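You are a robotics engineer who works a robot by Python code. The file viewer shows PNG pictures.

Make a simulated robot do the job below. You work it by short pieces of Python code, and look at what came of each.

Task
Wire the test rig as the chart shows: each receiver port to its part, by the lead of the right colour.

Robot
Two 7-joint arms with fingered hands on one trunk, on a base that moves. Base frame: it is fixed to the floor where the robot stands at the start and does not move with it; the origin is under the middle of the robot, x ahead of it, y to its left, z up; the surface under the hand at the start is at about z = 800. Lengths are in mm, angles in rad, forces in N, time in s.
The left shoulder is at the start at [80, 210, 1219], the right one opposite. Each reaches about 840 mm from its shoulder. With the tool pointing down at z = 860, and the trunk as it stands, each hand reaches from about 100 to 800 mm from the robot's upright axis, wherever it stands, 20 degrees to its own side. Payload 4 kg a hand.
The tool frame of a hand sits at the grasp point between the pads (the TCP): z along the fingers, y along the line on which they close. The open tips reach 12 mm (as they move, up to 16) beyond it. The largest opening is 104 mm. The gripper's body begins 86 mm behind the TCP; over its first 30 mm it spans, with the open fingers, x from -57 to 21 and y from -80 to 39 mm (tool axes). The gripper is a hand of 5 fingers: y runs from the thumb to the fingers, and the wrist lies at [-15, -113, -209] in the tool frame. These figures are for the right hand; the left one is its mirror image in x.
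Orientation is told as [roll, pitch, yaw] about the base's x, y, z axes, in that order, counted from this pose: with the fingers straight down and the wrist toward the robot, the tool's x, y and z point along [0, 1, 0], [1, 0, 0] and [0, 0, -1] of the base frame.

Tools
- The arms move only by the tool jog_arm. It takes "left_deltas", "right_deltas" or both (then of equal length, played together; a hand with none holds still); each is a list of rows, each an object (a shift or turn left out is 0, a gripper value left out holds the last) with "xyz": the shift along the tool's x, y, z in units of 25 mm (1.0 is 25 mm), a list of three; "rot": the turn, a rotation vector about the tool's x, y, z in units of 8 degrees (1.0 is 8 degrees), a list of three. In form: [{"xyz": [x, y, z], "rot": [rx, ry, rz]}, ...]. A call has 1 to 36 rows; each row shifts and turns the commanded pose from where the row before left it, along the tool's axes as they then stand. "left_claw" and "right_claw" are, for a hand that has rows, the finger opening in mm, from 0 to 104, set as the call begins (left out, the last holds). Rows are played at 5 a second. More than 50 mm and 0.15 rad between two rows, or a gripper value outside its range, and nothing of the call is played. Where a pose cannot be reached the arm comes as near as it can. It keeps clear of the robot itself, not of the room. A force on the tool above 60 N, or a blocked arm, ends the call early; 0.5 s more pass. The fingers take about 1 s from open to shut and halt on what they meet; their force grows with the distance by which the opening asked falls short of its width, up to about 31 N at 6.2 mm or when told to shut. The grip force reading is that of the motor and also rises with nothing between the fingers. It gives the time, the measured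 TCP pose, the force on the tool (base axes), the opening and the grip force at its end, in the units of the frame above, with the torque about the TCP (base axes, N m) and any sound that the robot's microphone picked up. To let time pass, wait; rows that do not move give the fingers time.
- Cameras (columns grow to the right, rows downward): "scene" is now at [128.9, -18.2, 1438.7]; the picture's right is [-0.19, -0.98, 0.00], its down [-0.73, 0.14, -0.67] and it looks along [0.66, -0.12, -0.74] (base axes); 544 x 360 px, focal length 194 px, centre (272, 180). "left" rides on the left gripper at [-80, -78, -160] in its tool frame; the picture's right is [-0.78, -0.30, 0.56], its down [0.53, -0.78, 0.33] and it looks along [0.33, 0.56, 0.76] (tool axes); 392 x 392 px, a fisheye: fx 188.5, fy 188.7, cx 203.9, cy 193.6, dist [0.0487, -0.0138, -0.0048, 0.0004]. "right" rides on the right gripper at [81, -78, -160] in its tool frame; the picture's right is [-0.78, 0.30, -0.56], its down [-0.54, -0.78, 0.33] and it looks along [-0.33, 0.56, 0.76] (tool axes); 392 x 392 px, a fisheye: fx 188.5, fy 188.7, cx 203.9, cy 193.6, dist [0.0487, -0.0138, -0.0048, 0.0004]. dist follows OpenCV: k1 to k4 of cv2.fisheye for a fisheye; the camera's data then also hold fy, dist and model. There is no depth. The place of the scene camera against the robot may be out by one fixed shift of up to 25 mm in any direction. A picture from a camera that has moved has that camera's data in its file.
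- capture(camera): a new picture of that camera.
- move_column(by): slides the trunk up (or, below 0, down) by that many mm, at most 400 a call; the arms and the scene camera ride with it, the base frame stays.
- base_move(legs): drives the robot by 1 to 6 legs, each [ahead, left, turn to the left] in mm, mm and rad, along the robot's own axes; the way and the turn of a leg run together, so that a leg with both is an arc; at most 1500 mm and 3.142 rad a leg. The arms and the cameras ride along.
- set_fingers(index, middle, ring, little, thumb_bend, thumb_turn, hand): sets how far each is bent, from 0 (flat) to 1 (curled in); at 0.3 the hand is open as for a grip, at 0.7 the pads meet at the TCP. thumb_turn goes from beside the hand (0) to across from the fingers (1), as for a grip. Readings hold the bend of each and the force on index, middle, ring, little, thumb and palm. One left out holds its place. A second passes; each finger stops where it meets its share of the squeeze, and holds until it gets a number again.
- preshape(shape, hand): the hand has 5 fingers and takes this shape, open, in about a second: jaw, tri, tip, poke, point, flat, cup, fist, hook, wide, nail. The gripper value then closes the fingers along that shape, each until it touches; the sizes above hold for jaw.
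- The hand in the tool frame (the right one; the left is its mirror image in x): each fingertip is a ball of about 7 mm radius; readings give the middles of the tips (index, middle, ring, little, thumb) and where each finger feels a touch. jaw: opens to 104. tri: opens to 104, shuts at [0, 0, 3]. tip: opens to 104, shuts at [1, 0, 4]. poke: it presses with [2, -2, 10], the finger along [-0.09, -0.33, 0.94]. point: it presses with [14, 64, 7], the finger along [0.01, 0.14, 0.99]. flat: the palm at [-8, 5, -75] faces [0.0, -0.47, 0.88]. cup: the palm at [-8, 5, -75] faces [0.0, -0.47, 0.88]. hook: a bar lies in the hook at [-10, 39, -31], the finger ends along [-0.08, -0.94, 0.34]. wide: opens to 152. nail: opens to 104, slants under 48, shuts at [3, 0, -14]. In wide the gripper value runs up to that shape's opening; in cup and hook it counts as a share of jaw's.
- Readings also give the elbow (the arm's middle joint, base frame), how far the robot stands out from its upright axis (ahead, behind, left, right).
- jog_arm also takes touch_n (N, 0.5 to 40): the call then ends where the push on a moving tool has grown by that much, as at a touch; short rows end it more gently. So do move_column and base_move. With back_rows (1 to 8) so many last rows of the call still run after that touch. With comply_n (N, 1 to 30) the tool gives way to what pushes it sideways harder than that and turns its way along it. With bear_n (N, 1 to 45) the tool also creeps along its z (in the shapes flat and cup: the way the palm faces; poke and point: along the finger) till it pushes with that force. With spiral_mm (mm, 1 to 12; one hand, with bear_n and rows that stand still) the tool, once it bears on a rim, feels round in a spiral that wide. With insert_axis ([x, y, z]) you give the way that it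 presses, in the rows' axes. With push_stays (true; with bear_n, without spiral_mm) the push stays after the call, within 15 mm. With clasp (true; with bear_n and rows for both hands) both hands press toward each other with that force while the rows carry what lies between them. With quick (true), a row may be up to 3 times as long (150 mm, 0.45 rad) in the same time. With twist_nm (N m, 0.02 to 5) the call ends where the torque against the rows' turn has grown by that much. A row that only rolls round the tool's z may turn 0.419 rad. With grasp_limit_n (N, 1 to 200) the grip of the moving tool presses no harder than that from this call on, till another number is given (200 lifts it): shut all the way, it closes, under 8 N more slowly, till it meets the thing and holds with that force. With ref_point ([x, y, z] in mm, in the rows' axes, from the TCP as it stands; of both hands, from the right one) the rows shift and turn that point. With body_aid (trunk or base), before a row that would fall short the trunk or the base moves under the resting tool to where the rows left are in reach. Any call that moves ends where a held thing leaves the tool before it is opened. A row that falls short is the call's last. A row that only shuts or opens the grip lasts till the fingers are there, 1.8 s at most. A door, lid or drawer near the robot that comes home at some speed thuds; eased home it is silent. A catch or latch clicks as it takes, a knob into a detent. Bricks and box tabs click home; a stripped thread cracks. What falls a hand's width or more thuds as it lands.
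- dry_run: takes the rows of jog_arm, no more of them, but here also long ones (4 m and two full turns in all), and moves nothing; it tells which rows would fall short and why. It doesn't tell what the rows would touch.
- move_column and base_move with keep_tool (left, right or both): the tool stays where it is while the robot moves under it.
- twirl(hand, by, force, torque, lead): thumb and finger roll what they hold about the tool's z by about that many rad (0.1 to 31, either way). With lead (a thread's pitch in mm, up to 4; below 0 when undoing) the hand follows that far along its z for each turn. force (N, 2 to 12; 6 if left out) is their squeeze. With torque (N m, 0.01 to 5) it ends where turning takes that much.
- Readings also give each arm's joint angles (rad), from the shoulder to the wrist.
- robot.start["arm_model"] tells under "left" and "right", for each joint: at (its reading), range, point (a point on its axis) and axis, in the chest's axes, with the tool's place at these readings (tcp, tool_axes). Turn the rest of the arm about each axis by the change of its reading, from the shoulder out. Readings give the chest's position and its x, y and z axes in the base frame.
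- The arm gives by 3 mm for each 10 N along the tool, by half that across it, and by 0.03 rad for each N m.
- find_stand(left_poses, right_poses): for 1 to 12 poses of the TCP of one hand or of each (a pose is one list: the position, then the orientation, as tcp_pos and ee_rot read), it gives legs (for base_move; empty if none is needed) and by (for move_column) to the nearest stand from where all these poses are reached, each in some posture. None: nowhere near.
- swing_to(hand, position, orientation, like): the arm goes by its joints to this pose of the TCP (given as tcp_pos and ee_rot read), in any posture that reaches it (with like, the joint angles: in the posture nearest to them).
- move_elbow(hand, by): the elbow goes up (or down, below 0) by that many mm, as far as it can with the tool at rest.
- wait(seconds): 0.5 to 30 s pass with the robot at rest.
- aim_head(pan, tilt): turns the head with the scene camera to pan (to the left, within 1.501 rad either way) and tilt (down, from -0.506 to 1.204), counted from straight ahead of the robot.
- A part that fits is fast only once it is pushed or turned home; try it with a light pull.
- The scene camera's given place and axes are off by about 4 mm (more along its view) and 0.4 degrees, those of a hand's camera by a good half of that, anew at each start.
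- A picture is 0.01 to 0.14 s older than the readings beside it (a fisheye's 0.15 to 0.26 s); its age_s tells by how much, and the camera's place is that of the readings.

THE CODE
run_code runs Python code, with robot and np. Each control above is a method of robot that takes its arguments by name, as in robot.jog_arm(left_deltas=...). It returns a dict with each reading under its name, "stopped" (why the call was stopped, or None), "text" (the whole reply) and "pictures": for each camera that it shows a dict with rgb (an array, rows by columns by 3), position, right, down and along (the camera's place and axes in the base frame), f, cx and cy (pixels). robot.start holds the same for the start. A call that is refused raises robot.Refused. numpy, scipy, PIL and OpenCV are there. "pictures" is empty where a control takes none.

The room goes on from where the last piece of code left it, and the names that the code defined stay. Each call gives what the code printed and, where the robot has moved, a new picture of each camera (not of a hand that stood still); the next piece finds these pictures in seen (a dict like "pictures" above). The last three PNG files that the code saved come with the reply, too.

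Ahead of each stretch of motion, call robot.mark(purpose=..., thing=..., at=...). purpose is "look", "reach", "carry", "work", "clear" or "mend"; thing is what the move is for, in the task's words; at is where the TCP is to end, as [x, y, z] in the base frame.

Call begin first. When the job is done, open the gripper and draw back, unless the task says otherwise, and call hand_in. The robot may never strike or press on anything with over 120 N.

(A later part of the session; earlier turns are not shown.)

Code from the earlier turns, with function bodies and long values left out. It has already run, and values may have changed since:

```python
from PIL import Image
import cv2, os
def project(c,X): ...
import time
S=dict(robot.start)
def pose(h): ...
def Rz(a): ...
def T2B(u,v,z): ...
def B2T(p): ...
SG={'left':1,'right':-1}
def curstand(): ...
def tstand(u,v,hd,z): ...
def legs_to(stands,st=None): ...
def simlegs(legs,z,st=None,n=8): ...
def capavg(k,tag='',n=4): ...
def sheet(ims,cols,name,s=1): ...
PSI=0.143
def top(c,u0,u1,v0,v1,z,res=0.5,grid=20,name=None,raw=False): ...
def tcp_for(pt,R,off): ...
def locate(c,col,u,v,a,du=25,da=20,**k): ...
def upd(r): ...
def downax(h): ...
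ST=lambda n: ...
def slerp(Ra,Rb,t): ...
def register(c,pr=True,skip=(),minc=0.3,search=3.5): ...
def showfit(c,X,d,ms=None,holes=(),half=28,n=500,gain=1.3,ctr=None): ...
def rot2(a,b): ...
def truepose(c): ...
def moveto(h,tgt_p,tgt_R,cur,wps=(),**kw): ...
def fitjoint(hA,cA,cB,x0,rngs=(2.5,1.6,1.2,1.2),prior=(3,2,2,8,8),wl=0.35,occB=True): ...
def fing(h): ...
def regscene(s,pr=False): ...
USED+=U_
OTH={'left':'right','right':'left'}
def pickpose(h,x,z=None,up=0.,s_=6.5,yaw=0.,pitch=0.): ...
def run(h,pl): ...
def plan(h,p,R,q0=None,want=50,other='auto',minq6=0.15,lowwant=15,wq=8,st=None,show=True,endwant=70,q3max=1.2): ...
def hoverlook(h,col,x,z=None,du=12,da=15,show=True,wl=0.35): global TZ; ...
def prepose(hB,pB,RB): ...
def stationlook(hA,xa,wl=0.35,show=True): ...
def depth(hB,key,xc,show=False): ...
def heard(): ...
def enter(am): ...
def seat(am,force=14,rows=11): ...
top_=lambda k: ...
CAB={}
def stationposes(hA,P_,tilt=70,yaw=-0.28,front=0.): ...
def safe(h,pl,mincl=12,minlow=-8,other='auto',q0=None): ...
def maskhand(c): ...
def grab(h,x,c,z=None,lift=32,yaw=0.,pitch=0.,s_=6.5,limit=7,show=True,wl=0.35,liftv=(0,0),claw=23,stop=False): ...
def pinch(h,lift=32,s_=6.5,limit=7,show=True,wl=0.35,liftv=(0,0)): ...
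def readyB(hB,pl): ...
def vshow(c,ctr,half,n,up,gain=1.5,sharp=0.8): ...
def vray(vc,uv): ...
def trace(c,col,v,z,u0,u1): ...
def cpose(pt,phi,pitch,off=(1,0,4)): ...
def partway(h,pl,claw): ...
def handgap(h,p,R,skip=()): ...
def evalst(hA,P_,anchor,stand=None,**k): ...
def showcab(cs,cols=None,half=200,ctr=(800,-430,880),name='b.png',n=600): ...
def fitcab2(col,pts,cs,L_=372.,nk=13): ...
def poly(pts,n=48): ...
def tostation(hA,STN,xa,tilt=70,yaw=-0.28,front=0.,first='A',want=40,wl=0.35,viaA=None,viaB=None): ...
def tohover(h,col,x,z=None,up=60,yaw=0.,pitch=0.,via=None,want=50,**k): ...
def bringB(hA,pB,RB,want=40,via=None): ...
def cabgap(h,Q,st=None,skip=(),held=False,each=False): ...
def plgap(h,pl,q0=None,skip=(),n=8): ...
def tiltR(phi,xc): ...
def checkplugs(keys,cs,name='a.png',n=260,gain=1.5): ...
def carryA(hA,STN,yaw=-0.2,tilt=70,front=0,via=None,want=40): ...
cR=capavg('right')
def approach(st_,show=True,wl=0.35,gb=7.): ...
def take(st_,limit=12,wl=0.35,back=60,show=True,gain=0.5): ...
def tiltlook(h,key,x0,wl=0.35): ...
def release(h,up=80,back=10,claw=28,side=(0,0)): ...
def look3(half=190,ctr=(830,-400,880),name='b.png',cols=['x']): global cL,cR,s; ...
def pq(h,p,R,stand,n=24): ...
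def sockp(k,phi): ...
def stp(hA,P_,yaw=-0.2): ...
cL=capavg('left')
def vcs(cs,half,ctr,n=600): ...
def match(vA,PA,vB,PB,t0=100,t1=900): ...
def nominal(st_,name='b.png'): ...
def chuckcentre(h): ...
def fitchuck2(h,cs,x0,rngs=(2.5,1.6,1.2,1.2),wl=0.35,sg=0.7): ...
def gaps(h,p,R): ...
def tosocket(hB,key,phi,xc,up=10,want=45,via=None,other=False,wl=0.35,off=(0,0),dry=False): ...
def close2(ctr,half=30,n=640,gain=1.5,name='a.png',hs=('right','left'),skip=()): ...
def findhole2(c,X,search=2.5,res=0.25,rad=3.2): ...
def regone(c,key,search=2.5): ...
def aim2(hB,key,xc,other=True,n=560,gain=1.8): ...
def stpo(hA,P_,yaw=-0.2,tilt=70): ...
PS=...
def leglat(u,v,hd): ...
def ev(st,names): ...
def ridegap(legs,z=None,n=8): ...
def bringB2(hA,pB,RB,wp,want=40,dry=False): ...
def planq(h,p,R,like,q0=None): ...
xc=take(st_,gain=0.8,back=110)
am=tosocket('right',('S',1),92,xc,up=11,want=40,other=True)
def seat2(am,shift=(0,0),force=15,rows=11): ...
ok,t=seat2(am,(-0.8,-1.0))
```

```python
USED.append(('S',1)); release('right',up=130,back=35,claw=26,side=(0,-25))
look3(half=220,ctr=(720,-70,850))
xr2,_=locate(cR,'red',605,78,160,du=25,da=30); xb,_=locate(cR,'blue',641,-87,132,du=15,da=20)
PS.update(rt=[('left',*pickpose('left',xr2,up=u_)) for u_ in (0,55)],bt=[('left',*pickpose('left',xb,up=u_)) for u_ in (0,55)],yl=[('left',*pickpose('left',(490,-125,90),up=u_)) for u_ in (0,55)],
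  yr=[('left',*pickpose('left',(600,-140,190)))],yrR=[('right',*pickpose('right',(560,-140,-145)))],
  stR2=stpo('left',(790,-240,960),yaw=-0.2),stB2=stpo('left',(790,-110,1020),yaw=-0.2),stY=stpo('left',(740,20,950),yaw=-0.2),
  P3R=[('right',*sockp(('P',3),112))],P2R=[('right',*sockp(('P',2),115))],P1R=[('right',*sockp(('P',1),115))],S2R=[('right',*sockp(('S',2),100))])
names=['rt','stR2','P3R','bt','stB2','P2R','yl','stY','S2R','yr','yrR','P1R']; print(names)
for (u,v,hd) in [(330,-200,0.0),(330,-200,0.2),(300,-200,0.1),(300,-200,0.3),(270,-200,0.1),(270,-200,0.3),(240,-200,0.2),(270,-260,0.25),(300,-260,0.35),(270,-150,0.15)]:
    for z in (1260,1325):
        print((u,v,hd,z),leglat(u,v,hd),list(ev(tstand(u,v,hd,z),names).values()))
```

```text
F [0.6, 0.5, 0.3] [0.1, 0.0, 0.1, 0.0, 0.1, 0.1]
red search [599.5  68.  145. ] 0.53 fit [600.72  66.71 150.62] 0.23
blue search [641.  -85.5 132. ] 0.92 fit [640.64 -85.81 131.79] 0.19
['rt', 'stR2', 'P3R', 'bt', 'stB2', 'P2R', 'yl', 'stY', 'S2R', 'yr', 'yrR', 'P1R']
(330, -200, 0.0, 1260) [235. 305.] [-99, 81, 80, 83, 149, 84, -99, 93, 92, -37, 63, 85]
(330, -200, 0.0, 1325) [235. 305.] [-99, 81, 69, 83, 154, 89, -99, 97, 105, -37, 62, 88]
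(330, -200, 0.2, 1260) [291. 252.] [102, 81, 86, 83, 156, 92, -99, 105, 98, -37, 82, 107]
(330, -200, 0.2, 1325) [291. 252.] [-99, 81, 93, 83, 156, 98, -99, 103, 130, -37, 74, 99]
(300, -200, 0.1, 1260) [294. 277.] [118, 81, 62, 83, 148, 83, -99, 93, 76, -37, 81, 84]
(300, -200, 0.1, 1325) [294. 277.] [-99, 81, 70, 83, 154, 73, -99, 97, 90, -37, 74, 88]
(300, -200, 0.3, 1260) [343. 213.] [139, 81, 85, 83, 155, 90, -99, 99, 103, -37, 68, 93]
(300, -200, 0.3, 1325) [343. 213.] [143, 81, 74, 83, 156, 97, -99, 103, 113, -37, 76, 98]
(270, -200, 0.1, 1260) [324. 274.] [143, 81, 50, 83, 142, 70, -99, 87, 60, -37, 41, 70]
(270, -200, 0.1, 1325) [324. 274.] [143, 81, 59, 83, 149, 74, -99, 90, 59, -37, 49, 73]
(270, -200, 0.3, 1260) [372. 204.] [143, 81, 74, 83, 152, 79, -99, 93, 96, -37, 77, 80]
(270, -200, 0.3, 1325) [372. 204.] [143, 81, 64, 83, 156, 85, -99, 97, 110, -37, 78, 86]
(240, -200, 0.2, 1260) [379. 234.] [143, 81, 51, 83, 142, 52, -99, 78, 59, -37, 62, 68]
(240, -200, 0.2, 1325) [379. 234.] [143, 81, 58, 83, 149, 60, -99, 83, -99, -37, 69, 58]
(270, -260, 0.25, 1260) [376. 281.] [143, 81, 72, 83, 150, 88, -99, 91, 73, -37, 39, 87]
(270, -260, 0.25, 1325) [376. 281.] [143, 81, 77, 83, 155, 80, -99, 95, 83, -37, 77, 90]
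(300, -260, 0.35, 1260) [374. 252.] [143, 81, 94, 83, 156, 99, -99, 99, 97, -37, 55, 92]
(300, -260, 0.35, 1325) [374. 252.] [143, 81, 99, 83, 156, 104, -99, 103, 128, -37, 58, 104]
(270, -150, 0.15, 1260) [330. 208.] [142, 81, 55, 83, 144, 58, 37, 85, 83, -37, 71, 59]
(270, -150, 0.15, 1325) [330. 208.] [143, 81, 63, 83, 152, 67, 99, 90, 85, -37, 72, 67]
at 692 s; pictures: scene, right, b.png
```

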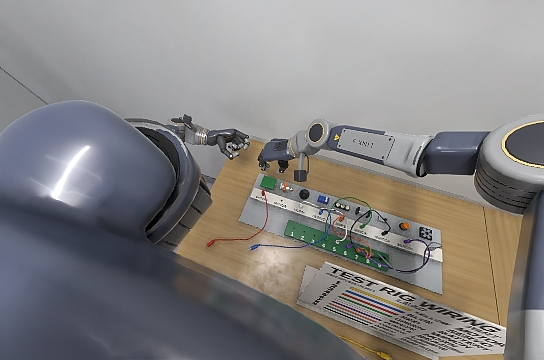

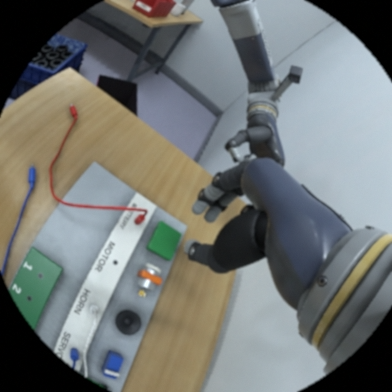

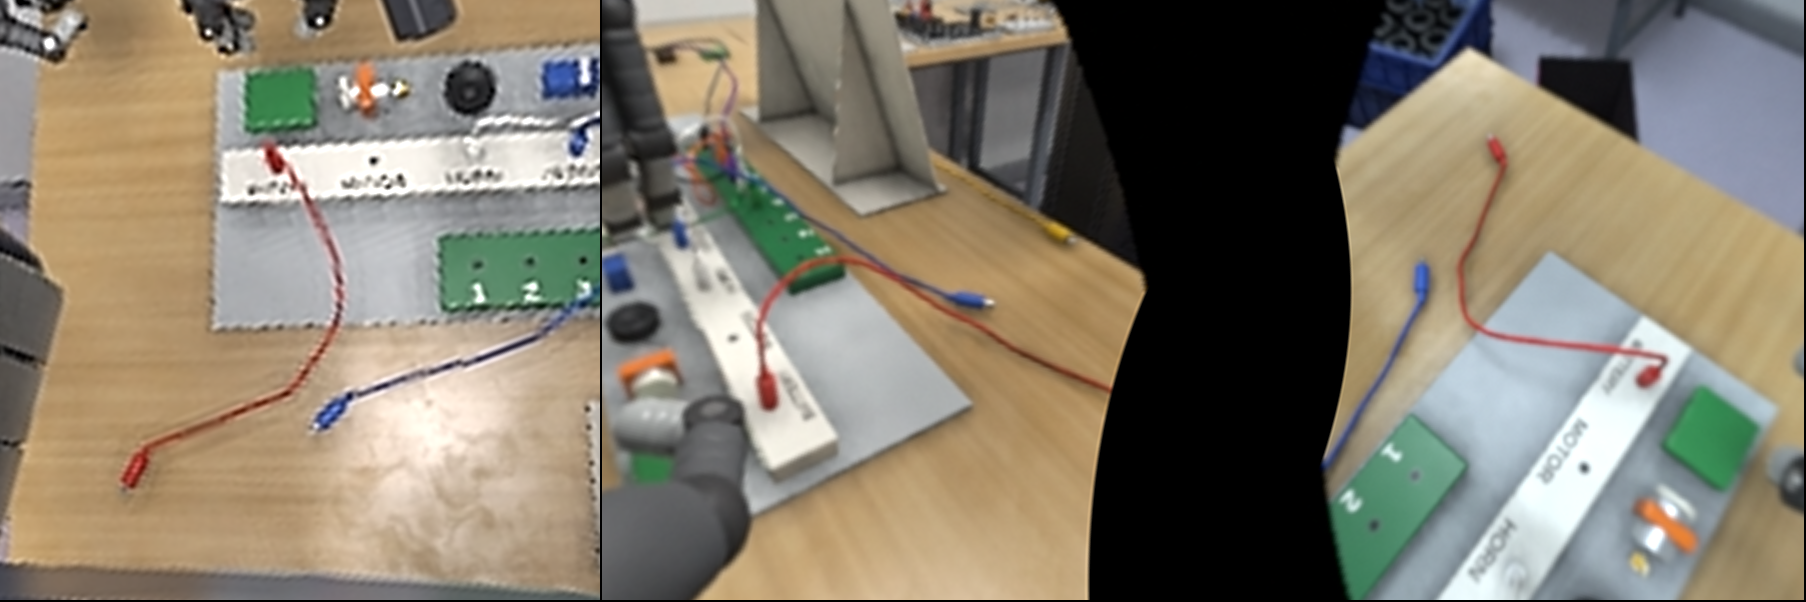

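```python
c=robot.start['pictures']['scene']; im=cv2.resize(np.ascontiguousarray(c['rgb']),None,fx=2.5,fy=2.5,interpolation=cv2.INTER_CUBIC)
for z_,col in ((0,(255,0,0)),(250,(0,200,0))):
  for x_ in range(100,601,50):
    for y_ in range(-400,401,100):
        q=project(c,np.array([x_,y_,z_],float))*2.5
        if 0<q[0]<im.shape[1] and 0<q[1]<im.shape[0]:
            cv2.circle(im,(int(q[0]),int(q[1])),2,col,-1)
            if y_==0: cv2.putText(im,str(x_),(int(q[0])+(4 if z_ else -34),int(q[1])),0,0.4,col,1)
Image.fromarray(im).save('a.png')
```

```text
at 692 s; pictures: a.png
```

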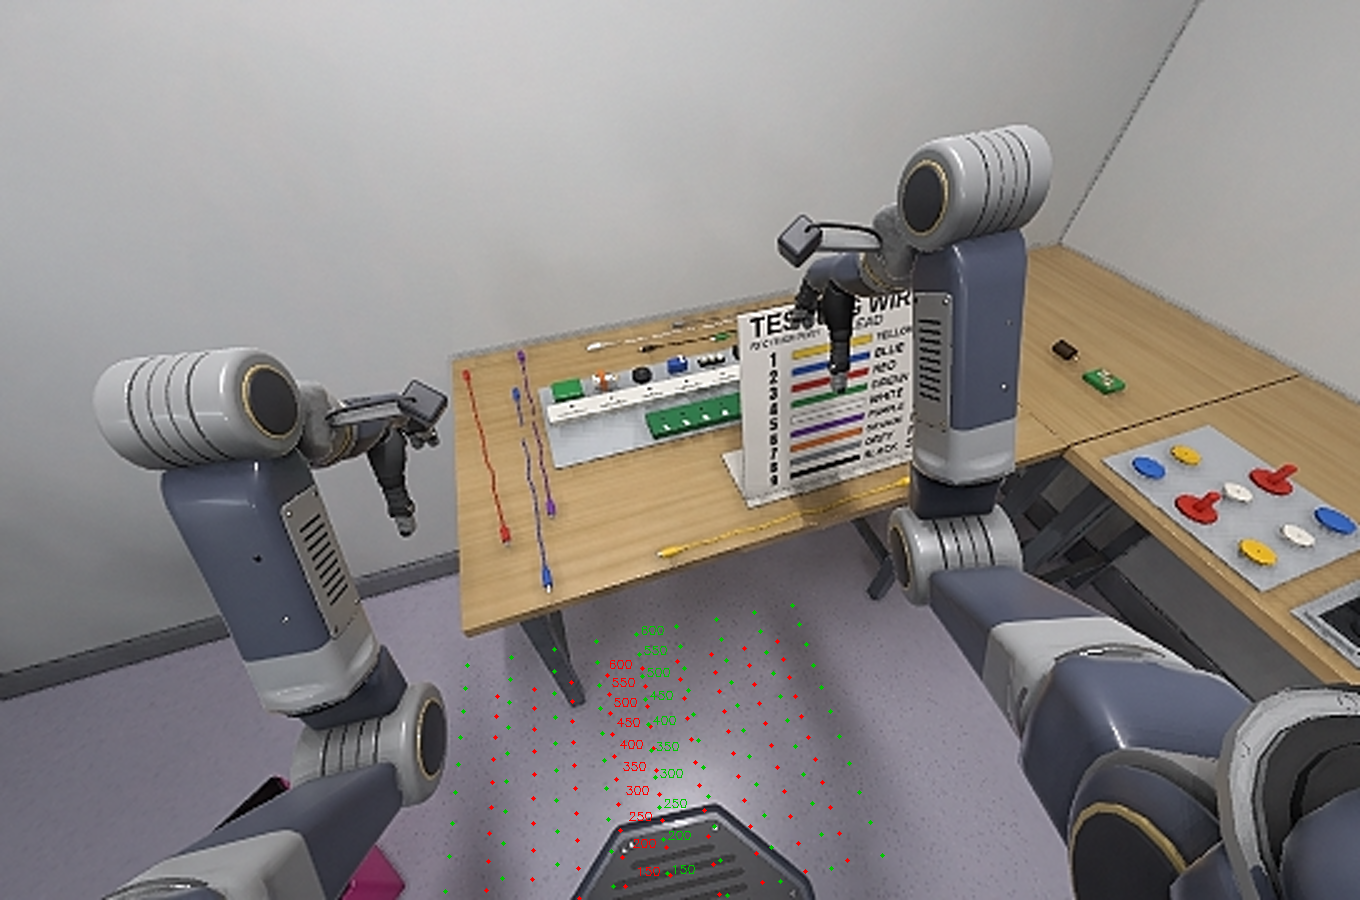

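```python
for (u,v,hd) in [(270,-140,0.15),(260,-140,0.15),(280,-120,0.15),(280,-130,0.22),(270,-130,0.08),(290,-120,0.25)]:
    print((u,v,hd),leglat(u,v,hd),list(ev(tstand(u,v,hd,curstand()[3]),names).values()))
def relpose(p,R,st_from,st_to):
    """pose which, held rigidly while the robot goes from st_from to st_to, becomes (p,R)"""
    M=Rz(st_from[2]-st_to[2]); return np.r_[st_from[:2],st_from[3]]+M@(p-np.r_[st_to[:2],st_to[3]]),M@R
B_=tstand(275,-135,0.17,curstand()[3])
(pA,RA),(pB,RB)=stationposes('left',T2B(790,-240,960),70,-0.2,0)
p1,R1=relpose(T2B(830,-345,1000),RB,curstand(),B_); print(B2T(p1))
pl=plan('right',p1,R1,want=50); plgap('right',pl)
q_keep=S['right_joint angles']; S['right_joint angles']=list(pl[-1][2]); legs=legs_to([B_]); print(legs,simlegs(legs,curstand()[3])[0].round()); ridegap(legs); S['right_joint angles']=q_keep
```

```text
(270, -140, 0.15) [328. 198.] [143, 81, 63, 83, 152, 67, 102, 90, 86, -37, 75, 68]
(260, -140, 0.15) [338. 197.] [143, 81, 60, 83, 150, 63, 105, 89, 76, -37, 77, 63]
(280, -120, 0.15) [315. 180.] [143, 81, 48, 83, 145, 70, 101, 93, 97, -37, 85, 71]
(280, -130, 0.22) [329. 167.] [143, 81, 56, 83, 149, 79, 103, 97, 94, -37, 83, 80]
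(270, -130, 0.08) [313. 211.] [143, 81, 55, 83, 148, 58, 102, 86, 70, -37, 77, 57]
(290, -120, 0.25) [322. 150.] [139, 81, 62, 83, 152, 67, 96, 101, 108, -37, 77, 87]
[ 869.41 -646.6  1000.  ]
direct q [ 1.12  1.43 -2.03  1.08 -0.34  1.05  1.33] E [ 513. -739. 1294.] cl [104. 117.  97.  90.  92. 110. 101.  84.] low [106. 104. 116. 135. 130. 111. 117. 124.] [[917.0, -165.0, 975.0], [953.0, -296.0, 975.0], [955.0, -424.0, 980.0], [926.0, -543.0, 988.0]]
[[-189.0757387027494, 74.52693265898662, 0.444]] [[123. 139. 148. 159. 167. 179. 193. 198.]
 [ 79.  75.  74.  76.  78.  79.  78.  73.]]
[('left', [870.0, 81.0, 960.0], 281), ('right', [873.0, -608.0, 1001.0], 72)]
[('left', [832.0, 118.0, 960.0], 314), ('right', [873.0, -570.0, 1001.0], 76)]
[('left', [792.0, 153.0, 960.0], 349), ('right', [871.0, -531.0, 1001.0], 79)]
[('left', [751.0, 186.0, 960.0], 386), ('right', [867.0, -493.0, 1001.0], 86)]
[('left', [707.0, 216.0, 960.0], 425), ('right', [861.0, -455.0, 1001.0], 101)]
[('left', [662.0, 244.0, 960.0], 466), ('right', [853.0, -418.0, 1001.0], 97)]
[('left', [615.0, 270.0, 960.0], 507), ('right', [843.0, -381.0, 1001.0], 102)]
[('left', [567.0, 292.0, 960.0], 548), ('right', [831.0, -344.0, 1001.0], 92)]
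at 692 s; pictures: none, as the robot has not moved
```

```python
B_=tstand(280,-137,0.21,curstand()[3]); print(ev(B_,names))
p1,R1=relpose(T2B(830,-340,995),RB,curstand(),B_)
pl=safe('right',plan('right',p1,R1,want=50)); plgap('right',pl)
robot.mark(purpose='clear',thing='the seated red plug',at=list(p1)); run('right',pl)
legs=legs_to([B_]); res=simlegs(legs,curstand()[3])[0]; print(legs,res.round()); assert res.min()>40
robot.mark(purpose='reach',thing='the other plug of the red lead',at=list(pickpose('left',xr2)[0]))
r=upd(robot.base_move(legs=legs)); print(r['stopped'],heard(),B2T(np.r_[curstand()[:2],0]),curstand()[2]-PSI,curstand()[3])
r=upd(robot.aim_head(pan=-0.1,tilt=1.05))
time.sleep(0.3); s=capavg('scene'); regscene(s); top(s,440,1000,-620,200,807,0.7,40,'a.png'); print(B2T(pose('left')[0]),B2T(pose('right')[0]))
```

```text
{'rt': 143, 'stR2': 81, 'P3R': 55, 'bt': 83, 'stB2': 149, 'P2R': 78, 'yl': 102, 'stY': 96, 'S2R': 92, 'yr': -37, 'yrR': 83, 'P1R': 79}
direct q [ 1.21  1.4  -1.99  1.14 -0.42  1.03  1.35] E [ 487. -740. 1284.] cl [104. 118. 100.  94.  99. 113.  87.  63.] low [106. 102. 109. 123. 111. 107. 112. 119.] [[917.0, -168.0, 974.0], [950.0, -303.0, 972.0], [947.0, -434.0, 976.0], [913.0, -553.0, 984.0]]
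right at [ 850.7 -654.3  995.6] elbow [ 486. -734. 1285.] dq 0.02 []
[[-182.72766136963241, 76.5578393236698, 0.484]] [[125. 139. 150. 160. 170. 184. 198. 198.]
 [ 61.  63.  63.  66.  69.  71.  72.  73.]]
None [] [ 277.13 -130.53    0.  ] 0.208 1327.9
[557.4  309.52 957.9 ] [ 833.24 -336.58  995.2 ]
at 699 s; pictures: scene, right, left, a.png
```

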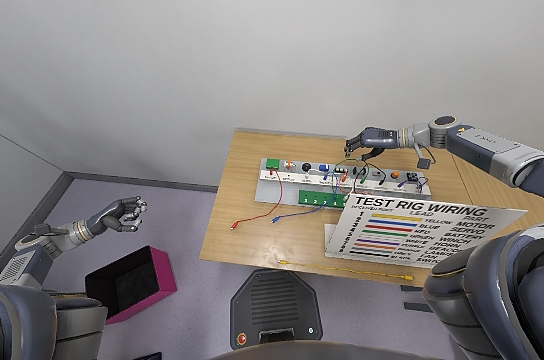

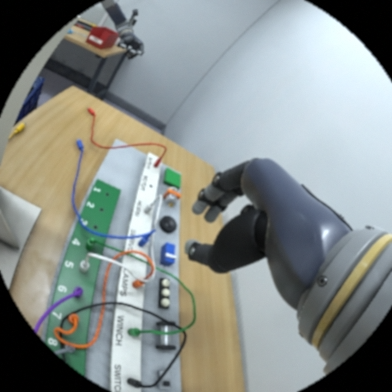

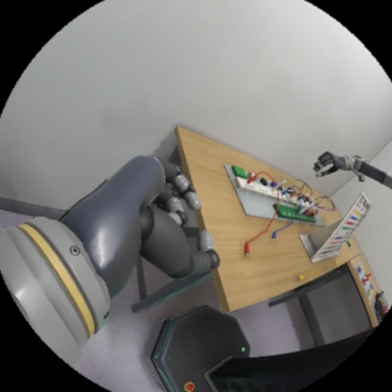

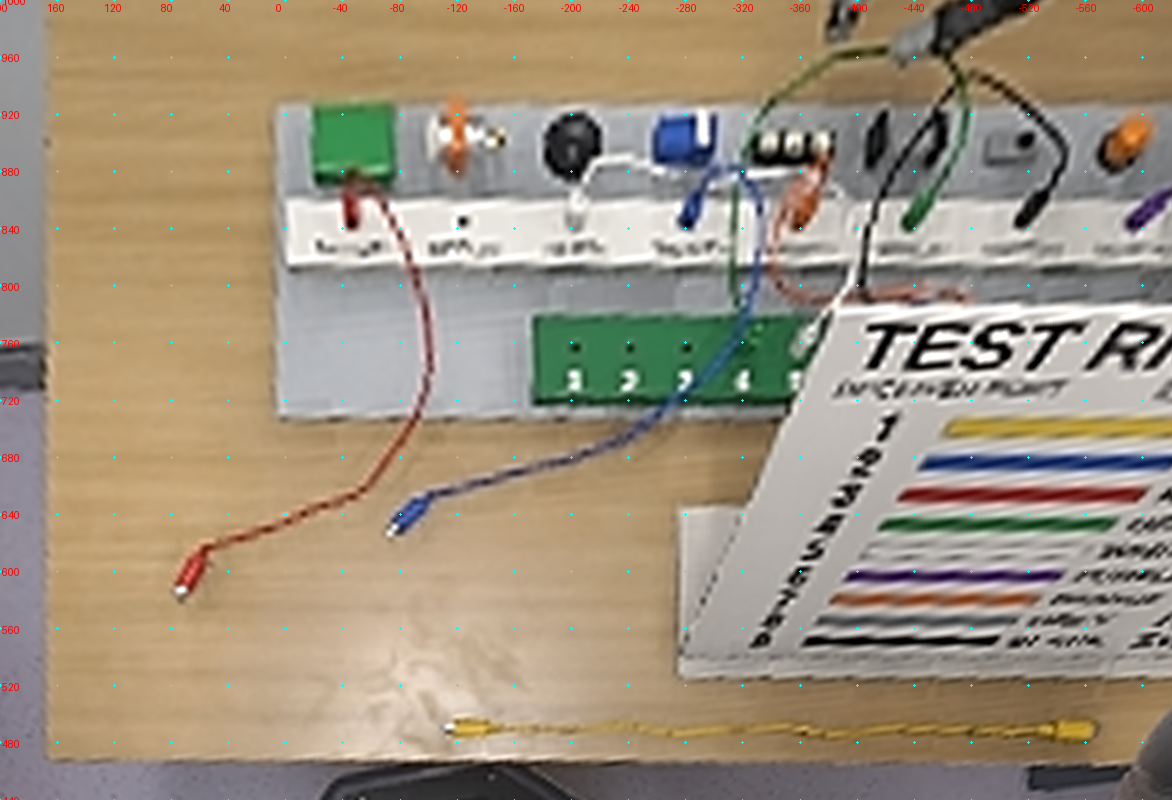

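```python
pl=safe('left',plan('left',*pickpose('left',xr2,up=55),want=50)); plgap('left',pl)
robot.mark(purpose='reach',thing='the other plug of the red lead',at=list(pickpose('left',xr2)[0]))
run('left',pl); xk,ch=hoverlook('left','red',xr2); print(S['left_joint angles'])
```

```text
via [ 1.14  1.1  -1.91  1.58  1.21 -1.35  0.94] q [ 0.59  0.81 -2.15  1.71  0.24 -1.74  2.38] E [ 457.  265. 1131.] cl [219. 225. 228. 227. 220. 205. 188. 165.] low [111.  79.  64.  53.  44.  31.  28.  39.] [[552.0, 270.0, 948.0], [539.0, 202.0, 912.0], [565.0, 179.0, 894.0], [563.0, 143.0, 853.0], [586.0, 96.0, 843.0]]
left at [593.4  72.7 848.3] elbow [ 446.  266. 1116.] dq 0.06 []
red search [596.22  68.21 150.62] 0.81 fit [597.35  67.5  150.97] 0.35
[0.634, 0.768, -2.142, 1.728, 0.187, -1.766, 2.34]
at 705 s; pictures: scene, left, a.png
```

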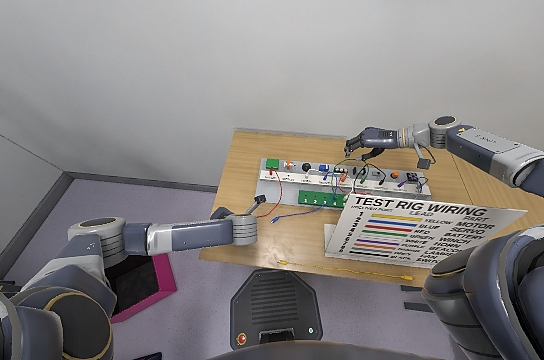

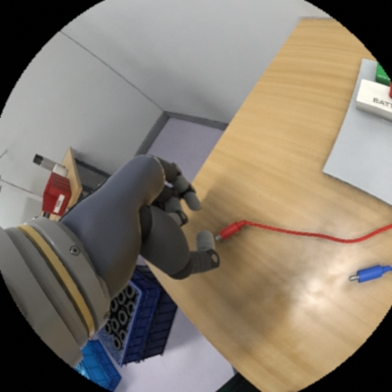

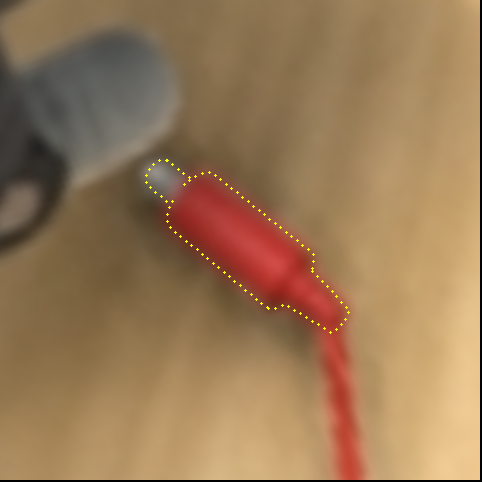

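```python
for z in (1328,1270):
  st=(*curstand()[:3],z)
  for P_ in ((865,-110,965),(880,-180,960),(860,-180,960),(850,-220,960),(900,-150,960),(850,-60,965),(830,-150,965)):
    print(z,P_,[[ '%d/%.1f'%pq(h,p,R,st) for h,p,R in stpo('left',P_,yaw=y)] for y in (-0.15,-0.3,-0.45,-0.6)])
print([('%d/%.1f'%pq('right',*sockp(('P',3),ph),curstand())) for ph in (100,110,120,130,140)])
print([('%d/%.1f'%pq('right',*sockp(('P',3),ph),tstand(350,-170,0.2,1328))) for ph in (100,110,120,130,140)])
```

```text
1328 (865, -110, 965) [['114/0.5', '141/0.8'], ['-999/0.0', '141/1.0'], ['-999/0.0', '130/1.2'], ['-999/0.0', '115/1.3']]
1328 (880, -180, 960) [['83/0.3', '126/0.7'], ['-999/0.0', '140/0.9'], ['-999/0.0', '131/1.1'], ['-999/0.0', '118/1.2']]
1328 (860, -180, 960) [['83/0.5', '142/0.8'], ['-999/0.0', '135/1.0'], ['-999/0.0', '123/1.2'], ['-999/0.0', '107/1.3']]
1328 (850, -220, 960) [['80/0.5', '120/0.8'], ['-999/0.0', '113/1.0'], ['-999/0.0', '101/1.2'], ['-999/0.0', '87/1.3']]
1328 (900, -150, 960) [['-999/0.0', '106/0.5'], ['-999/0.0', '137/0.8'], ['-999/0.0', '139/1.0'], ['-999/0.0', '129/1.1']]
1328 (850, -60, 965) [['146/0.6', '143/0.9'], ['135/0.3', '136/1.1'], ['-999/0.0', '124/1.2'], ['-999/0.0', '107/1.4']]
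1328 (830, -150, 965) [['96/0.8', '139/1.0'], ['99/0.5', '127/1.2'], ['-999/0.0', '111/1.3'], ['-999/0.0', '91/1.5']]
1270 (865, -110, 965) [['114/0.8', '127/0.9'], ['120/0.5', '128/1.1'], ['-999/0.0', '120/1.3'], ['-999/0.0', '107/1.4']]
1270 (880, -180, 960) [['83/0.6', '126/0.8'], ['85/0.3', '127/1.0'], ['-999/0.0', '120/1.2'], ['-999/0.0', '109/1.3']]
1270 (860, -180, 960) [['83/0.8', '129/0.9'], ['85/0.5', '124/1.1'], ['-999/0.0', '113/1.3'], ['-999/0.0', '99/1.4']]
1270 (850, -220, 960) [['80/0.8', '126/1.0'], ['80/0.6', '119/1.1'], ['-999/0.0', '108/1.3'], ['-999/0.0', '93/1.4']]
1270 (900, -150, 960) [['91/0.5', '106/0.7'], ['-999/0.0', '128/0.9'], ['-999/0.0', '126/1.1'], ['-999/0.0', '118/1.2']]
1270 (850, -60, 965) [['146/0.9', '144/1.0'], ['149/0.6', '141/1.2'], ['142/0.3', '127/1.3'], ['-999/0.0', '109/1.5']]
1270 (830, -150, 965) [['96/1.0', '127/1.1'], ['99/0.8', '117/1.3'], ['102/0.6', '103/1.4'], ['-999/0.0', '85/1.6']]
['43/1.2', '52/1.1', '59/1.1', '86/1.0', '89/0.9']
['64/1.5', '75/1.4', '85/1.4', '115/1.3', '122/1.3']
at 705 s; pictures: none, as the robot has not moved
```

```python
xa=grab('left',xk,ch,s_=6.3,liftv=(8,-8),lift=48); print(xa)
CAB['tmp']=poly([(834,-48,859),(830,-52,890),(800,-75,900),(760,-95,875),(720,-85,845)])
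(pA,RA),(pB,RB)=stationposes('left',T2B(855,-140,967),70,-0.2,0)
p,R=pose('left'); Rm=slerp(R,RA,0.5)
pl=plan('left',T2B(700,10,945),Rm,want=40); pl+=plan('left',pA,RA,q0=pl[-1][2],want=40); plgap('left',pl)
pl0=plan('left',pA,RA,want=40); plgap('left',pl0)
```

```text
down [603.48  86.72 808.14 585.01  54.43 810.16] [2.9, 0.0, 0.1, 0.1, 0.3, 0.0] [0.24, 0.1, 1.74]
shut [8.2, 0.0, 0.0, 0.0, 5.0, 0.0] 7.3
left tips [-4.1, 9.7, -14.0]  [-2.6, -12.5, -14.8] touch [[-3.1, 5.0, -12.5], None, None, None, [-2.0, -7.5, -13.6]] ff [6.3, 0.0, 0.0, 0.0, 6.5, 0.1] w 6.5 gf 7.0 F [0.4, 0.0, 0.3]
own [ -8.63  -2.43 -13.01  -0.03   3.68] sd [0.7 0.8 1.4 4.9 2.6] rms 0.14
[ -8.63  -2.43 -13.01  -0.03   3.68]
direct q [ 0.93  1.06 -2.03  1.84  0.42 -0.77  1.87] E [ 407.  340. 1189.] cl [161. 169. 177. 183. 187. 190. 193. 196.] low [ 32.  34.  39.  48.  63.  81. 104. 125.] [[615.0, 56.0, 844.0], [641.0, 42.0, 856.0], [664.0, 29.0, 878.0], [685.0, 18.0, 908.0]]
direct q [-0.01  0.8  -0.89  0.52  2.2  -0.82 -0.5 ] E [ 511.  147. 1111.] cl [196. 202. 190. 177. 162. 147. 131. 105.] low [125.  83.  69.  72.  73.  74.  72.  60.] [[737.0, 4.0, 934.0], [778.0, -27.0, 933.0], [808.0, -74.0, 944.0], [833.0, -120.0, 958.0]]
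   gap tmp [160 160 147 134 123 116 115 120 121  95  66  39  26  44  48  52  44]
via [ 0.33  0.73 -1.16  1.33  0.72 -1.3   0.85] q [-0.17  0.73 -0.27  0.52  1.65 -0.94 -0.44] E [ 496.  103. 1092.] cl [161. 155. 148. 141. 131. 118. 104.  89.] low [32. 32. 28. 33. 58. 67. 70. 60.] [[615.0, 51.0, 842.0], [676.0, 2.0, 865.0], [748.0, -41.0, 919.0], [790.0, -100.0, 940.0], [840.0, -142.0, 958.0]]
   gap tmp [160 146 136 120 101  84  71  57  40  22  14  27  34  40  47  50  44]
at 710 s; pictures: scene, left, b.png
```

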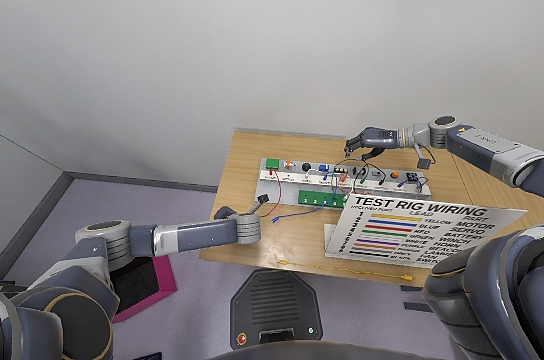

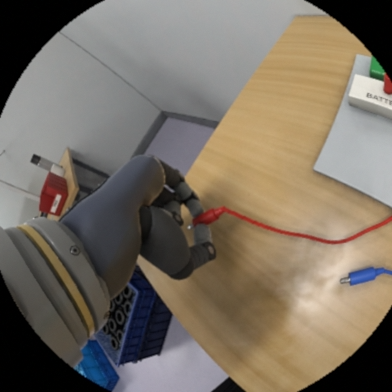

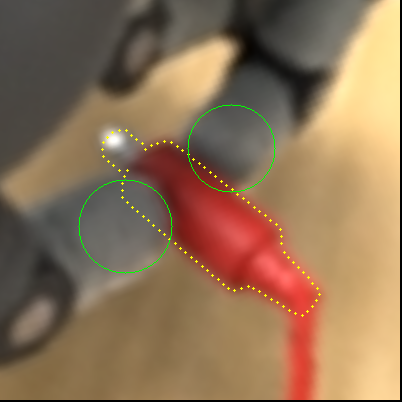

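```python
robot.mark(purpose='carry',thing='the red plug, to the other hand',at=list(pA)); safe('left',pl); run('left',pl[:1]); fing('left'); look3(half=200,ctr=(760,-70,880))
```

```text
left at [700.8   9.5 945.5] elbow [ 413.  342. 1194.] dq 0.03 []
left tips [-4.1, 9.7, -14.0]  [-2.6, -12.5, -14.8] touch [[-2.3, 4.5, -12.7], None, None, None, [-2.0, -7.3, -13.4]] ff [6.2, 0.1, 0.0, 0.0, 6.2, 0.0] w 6.4 gf 7.8 F [0.0, 0.0, 0.4]
at 712 s; pictures: scene, left, b.png
```

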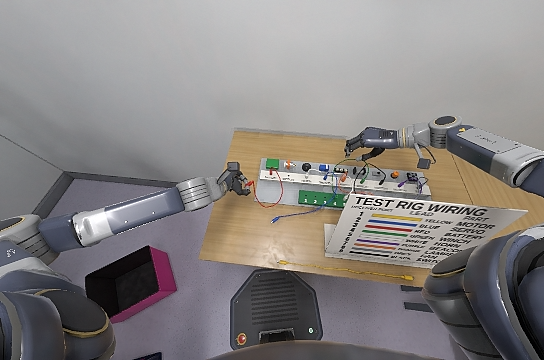

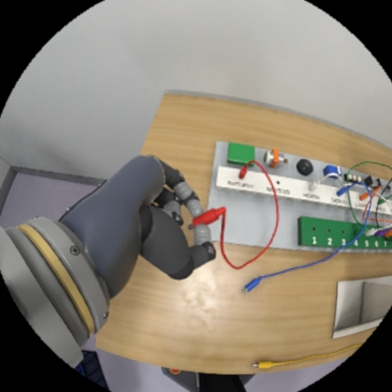

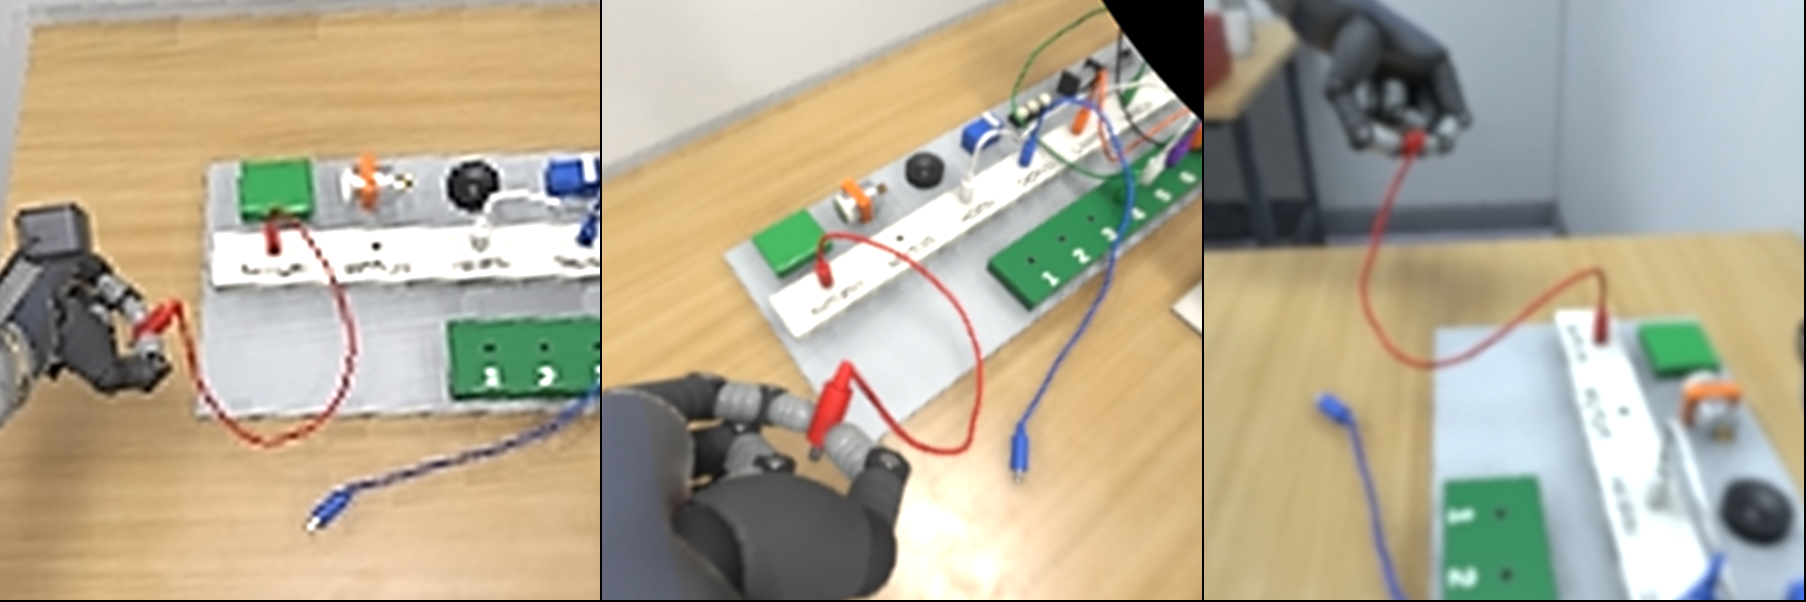

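```python
(pA,RA),(pB,RB)=stationposes('left',T2B(858,-130,965),70,-0.2,0)
pl=safe('left',plan('left',pA,RA,want=40)); plgap('left',pl); run('left',pl); fing('left'); look3(half=150,ctr=(800,-120,910))
```

```text
direct q [-0.    0.81 -0.9   0.49  2.22 -0.85 -0.52] E [ 513.  149. 1113.] cl [190. 204. 192. 178. 164. 149. 133. 108.] low [125.  87.  67.  69.  71.  71.  70.  58.] [[733.0, 7.0, 933.0], [776.0, -21.0, 930.0], [808.0, -67.0, 941.0], [834.0, -112.0, 955.0]]
   gap tmp [125  99  71  43  25  38  47  50  45]
left at [ 857.3 -140.2  951.1] elbow [ 505.  147. 1103.] dq 0.12 []
left tips [-4.1, 9.7, -14.0]  [-3.4, -12.8, -15.3] touch [[-2.7, 3.6, -12.9], None, None, None, [-2.9, -8.3, -13.3]] ff [6.2, 0.0, 0.0, 0.1, 6.2, 0.0] w 6.3 gf 7.4 F [0.1, -0.8, -0.8]
at 717 s; pictures: scene, left, b.png
```

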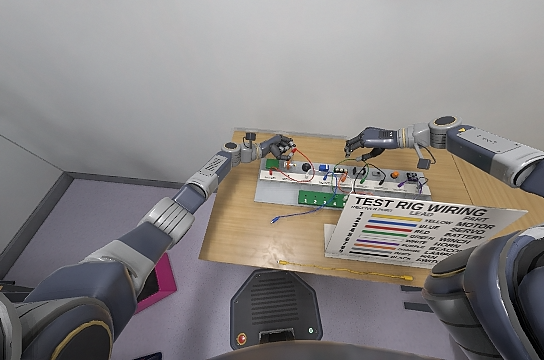

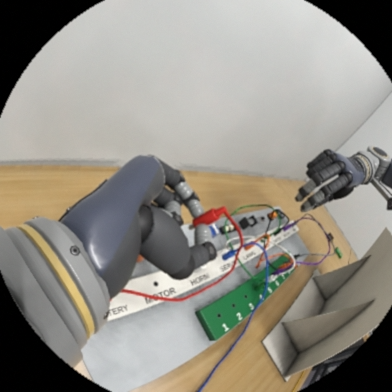

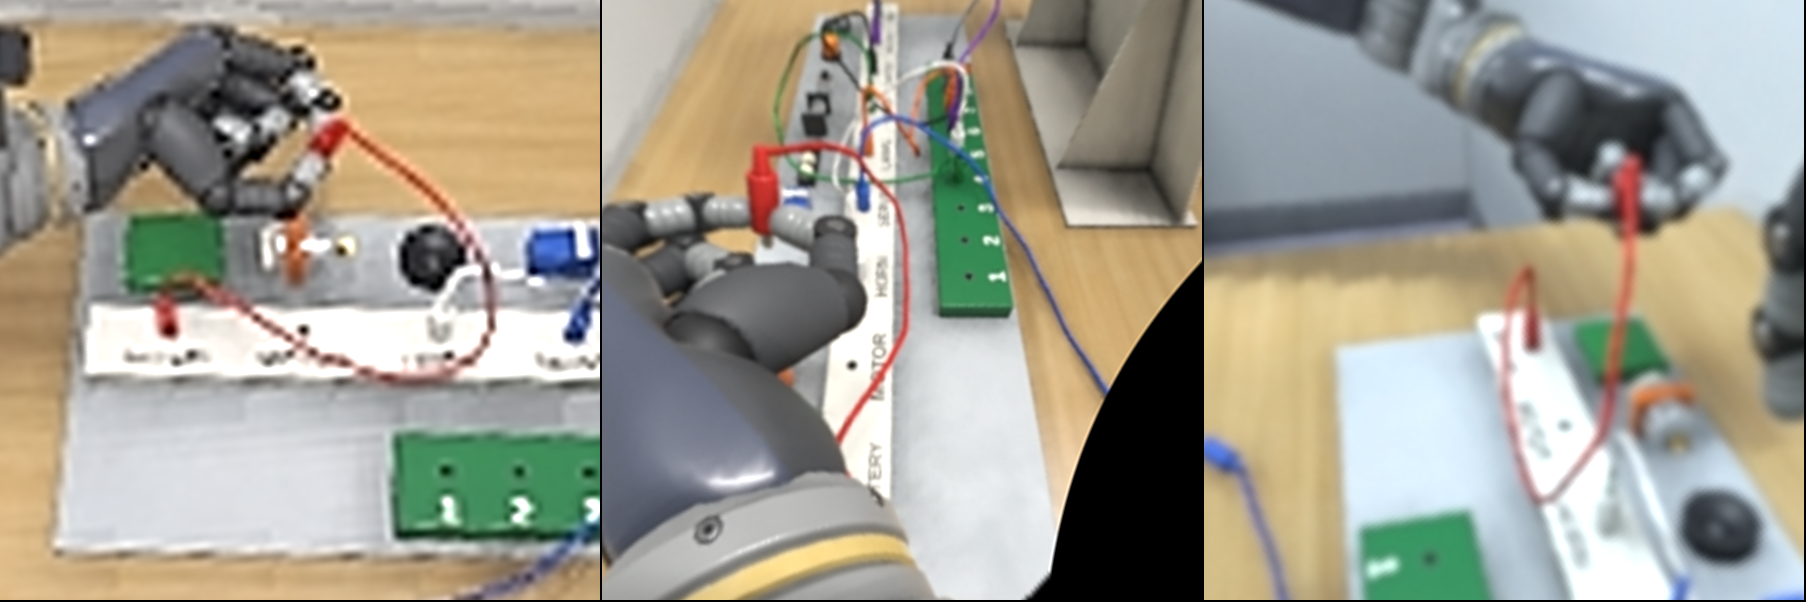

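```python
vS,vL,vR=vcs([s,cL,cR],150,(800,-120,910))
PS_=[(345,125),(385,155),(430,200),(468,245),(490,295),(488,345),(450,375),(395,378),(330,355),(260,315),(200,283),(170,285)]
PR_=[(429,160),(428,220),(422,290),(412,360),(400,430),(370,475),(342,500),(325,470),(305,400),(303,330),(315,275),(326,268)]
PL_=[(165,152),(200,147),(235,147),(270,170),(295,205),(305,260),(302,335),(270,385),(238,435)]
print('scene-left'); A1=match(vS,PS_[:10],vL,PL_)
print('left-right'); A2=match(vL,PL_,vR,PR_[:10],t0=50,t1=500)
print([ (RB.T@(T2B(*a)-pB)).round().tolist() for a in A1[:5]])
```

```text
scene-left
(345, 125) [ 853. -140.  983.] 5
(385, 155) [ 846. -160.  969.] 1
(430, 200) [ 831. -183.  952.] 0
(468, 245) [ 823. -204.  927.] 1
(490, 295) [ 812. -218.  898.] 0
(488, 345) [ 801. -221.  865.] 0
(450, 375) [ 796. -203.  842.] 0
(395, 378) [ 797. -173.  837.] 0
(330, 355) [ 798. -137.  859.] 0
(260, 315) [ 806. -100.  885.] 1
left-right
(165, 152) [ 853. -144.  979.] 0
(200, 147) [ 845. -167.  965.] 0
(235, 147) [ 834. -193.  946.] 1
(270, 170) [ 819. -221.  908.] 1
(295, 205) [ 803. -221.  879.] 1
(305, 260) [ 796. -184.  864.] 1
(302, 335) [ 798. -131.  854.] 4
(270, 385) [816. -91. 871.] 13
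(238, 435) [833. -68. 856.] 33
[[3.0, -3.0, -10.0], [6.0, -28.0, -4.0], [15.0, -57.0, 3.0], [20.0, -87.0, 19.0], [28.0, -112.0, 41.0]]
at 717 s; pictures: none, as the robot has not moved
```

```python
CAB['tmp']=poly([(853,-143,980),(845,-165,966),(833,-190,948),(819,-218,908),(801,-221,865),(796,-190,840),(798,-135,858),(806,-100,885),(828,-55,890),(834,-48,859)])
pre=prepose('right',pB,RB); pl=plan('right',*pre,want=30); plgap('right',pl); print(B2T(pre[0]))
g=cabgap('right',np.array(S['right_joint angles'])+(pl[-1][2]-np.array(S['right_joint angles']))*np.linspace(0,1,9)[:,None],each=True)['tmp']; print(g.round())
if len(pl)==1 and g.min()>15:
    robot.mark(purpose='reach',thing='the red plug in the other hand',at=list(pB)); run('right',safe('right',pl)); st_=stationlook('left',xa)
```

```text
direct q [ 0.7   1.36 -1.96  0.93 -0.33  0.79  1.5 ] E [ 650. -474. 1273.] cl [72. 78. 85. 89. 88. 68. 52. 33.] low [122. 120. 118. 117. 115. 114. 113. 111.] [[844.0, -315.0, 997.0], [864.0, -279.0, 994.0], [881.0, -240.0, 992.0], [895.0, -199.0, 990.0]]
[ 903.52 -157.1   986.82]
[127. 111.  97.  84.  72.  62.  54.  47.  46.]
right at [ 902.6 -157.2  986.6] elbow [ 651. -482. 1273.] dq 0.05 []
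own [ -8.62  -2.92 -12.74  -1.76   1.77] sd [0.5 0.6 1.  4.7 2.6] rms 0.13
joint [ -8.87  -2.93 -12.87  -3.53   0.89] sd [0.2 0.1 0.2 1.3 0.8] rms 0.33
holes 4 1 in B [51.31  6.91 25.78] [-0.02  0.06  1.  ]
at 719 s; pictures: scene, right, a.png
```

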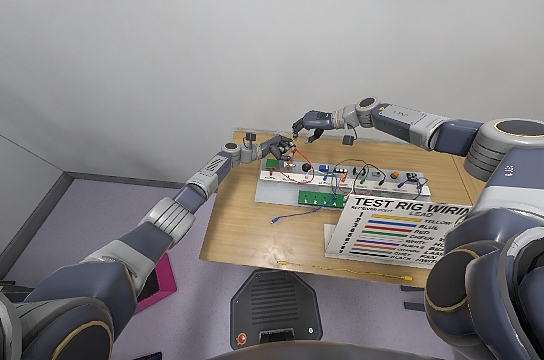

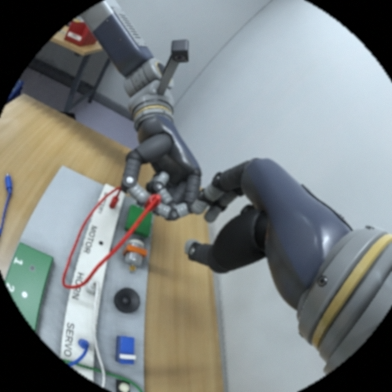

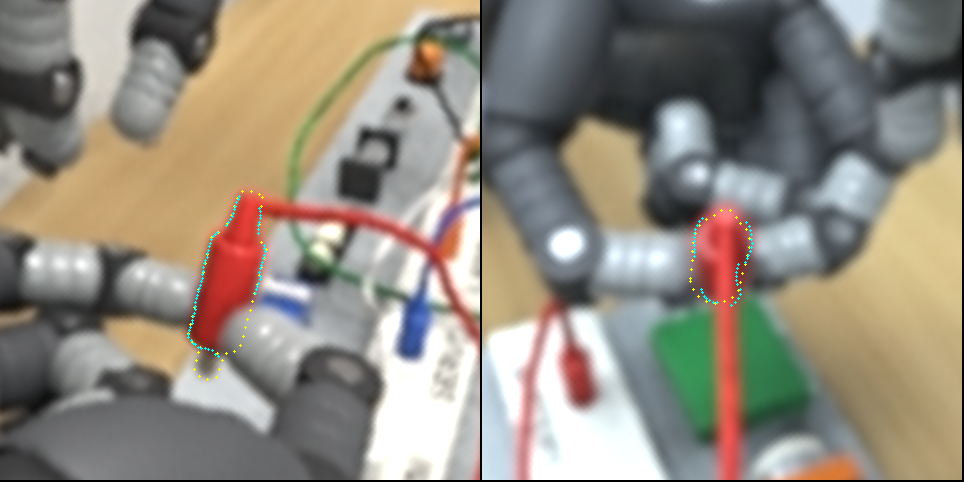

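```python
def approach(st_,show=True,wl=0.35,gb=7.,level=False):
    hA=st_['hA']; hB=OTH[hA]; X,d,cur=st_['X'],st_['d'],st_['cur']; m=SG[hB]; st_['gb']=gb
    RB2=rot2(cur[1][:,2],d)@cur[1]; pB=tcp_for(X-gb*d,RB2,np.array([0.1*m,1.8,3.5]))
    robot.mark(purpose='reach',thing='the plug in the other hand',at=list(pB))
    wps=[(pB+m*22*RB2[:,0]-6*d,RB2),(pB+m*9*RB2[:,0]-1.5*d,RB2)] if level else [(pB+m*12*RB2[:,0]-11*d,RB2),(pB-6*d,RB2)]
    r=moveto(hB,pB,RB2,cur,wps=wps,vmax=9 if level else 12,still=1); assert not r['stopped'],r['stopped']
    time.sleep(0.3); cA=capavg(hA); cB=capavg(hB); register(cA,pr=False); register(cB,pr=False)
    xa,X,d,ms=fitjoint(hA,cA,cB,st_['xa'],prior=(1,1,1,5,5),wl=wl); cur=truepose(cB); inB=cur[1].T@(X-cur[0]); dB=cur[1].T@d
    print('in B',inB,dB,'ffA',S[hA+'_finger forces'],'ffB',S[hB+'_finger forces'],'elbow',B2T(S[hB+'_elbow']).round())
    if show: sheet([showfit(c_,X,d,ms,n=400,half=35,ctr=X-5*d) for c_ in(cA,cB)],2,'a.png')
    st_.update(inB=inB,dB=dB); return st_
st_=approach(st_,gb=6.8,level=True); nominal(st_)
```

```text
joint [ -8.88  -2.64 -12.43  -4.64   4.84] sd [0.2 0.2 0.2 1.1 1.1] rms 0.42
in B [-0.55  1.37 10.82] [-0.07  0.02  1.  ] ffA [6.2, 0.1, 0.0, 0.0, 6.2, 0.0] ffB [0.0, 0.0, 0.0, 0.0, 0.1, 0.0] elbow [ 627. -505. 1256.]
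at 721 s; pictures: scene, right, a.png, b.png
```

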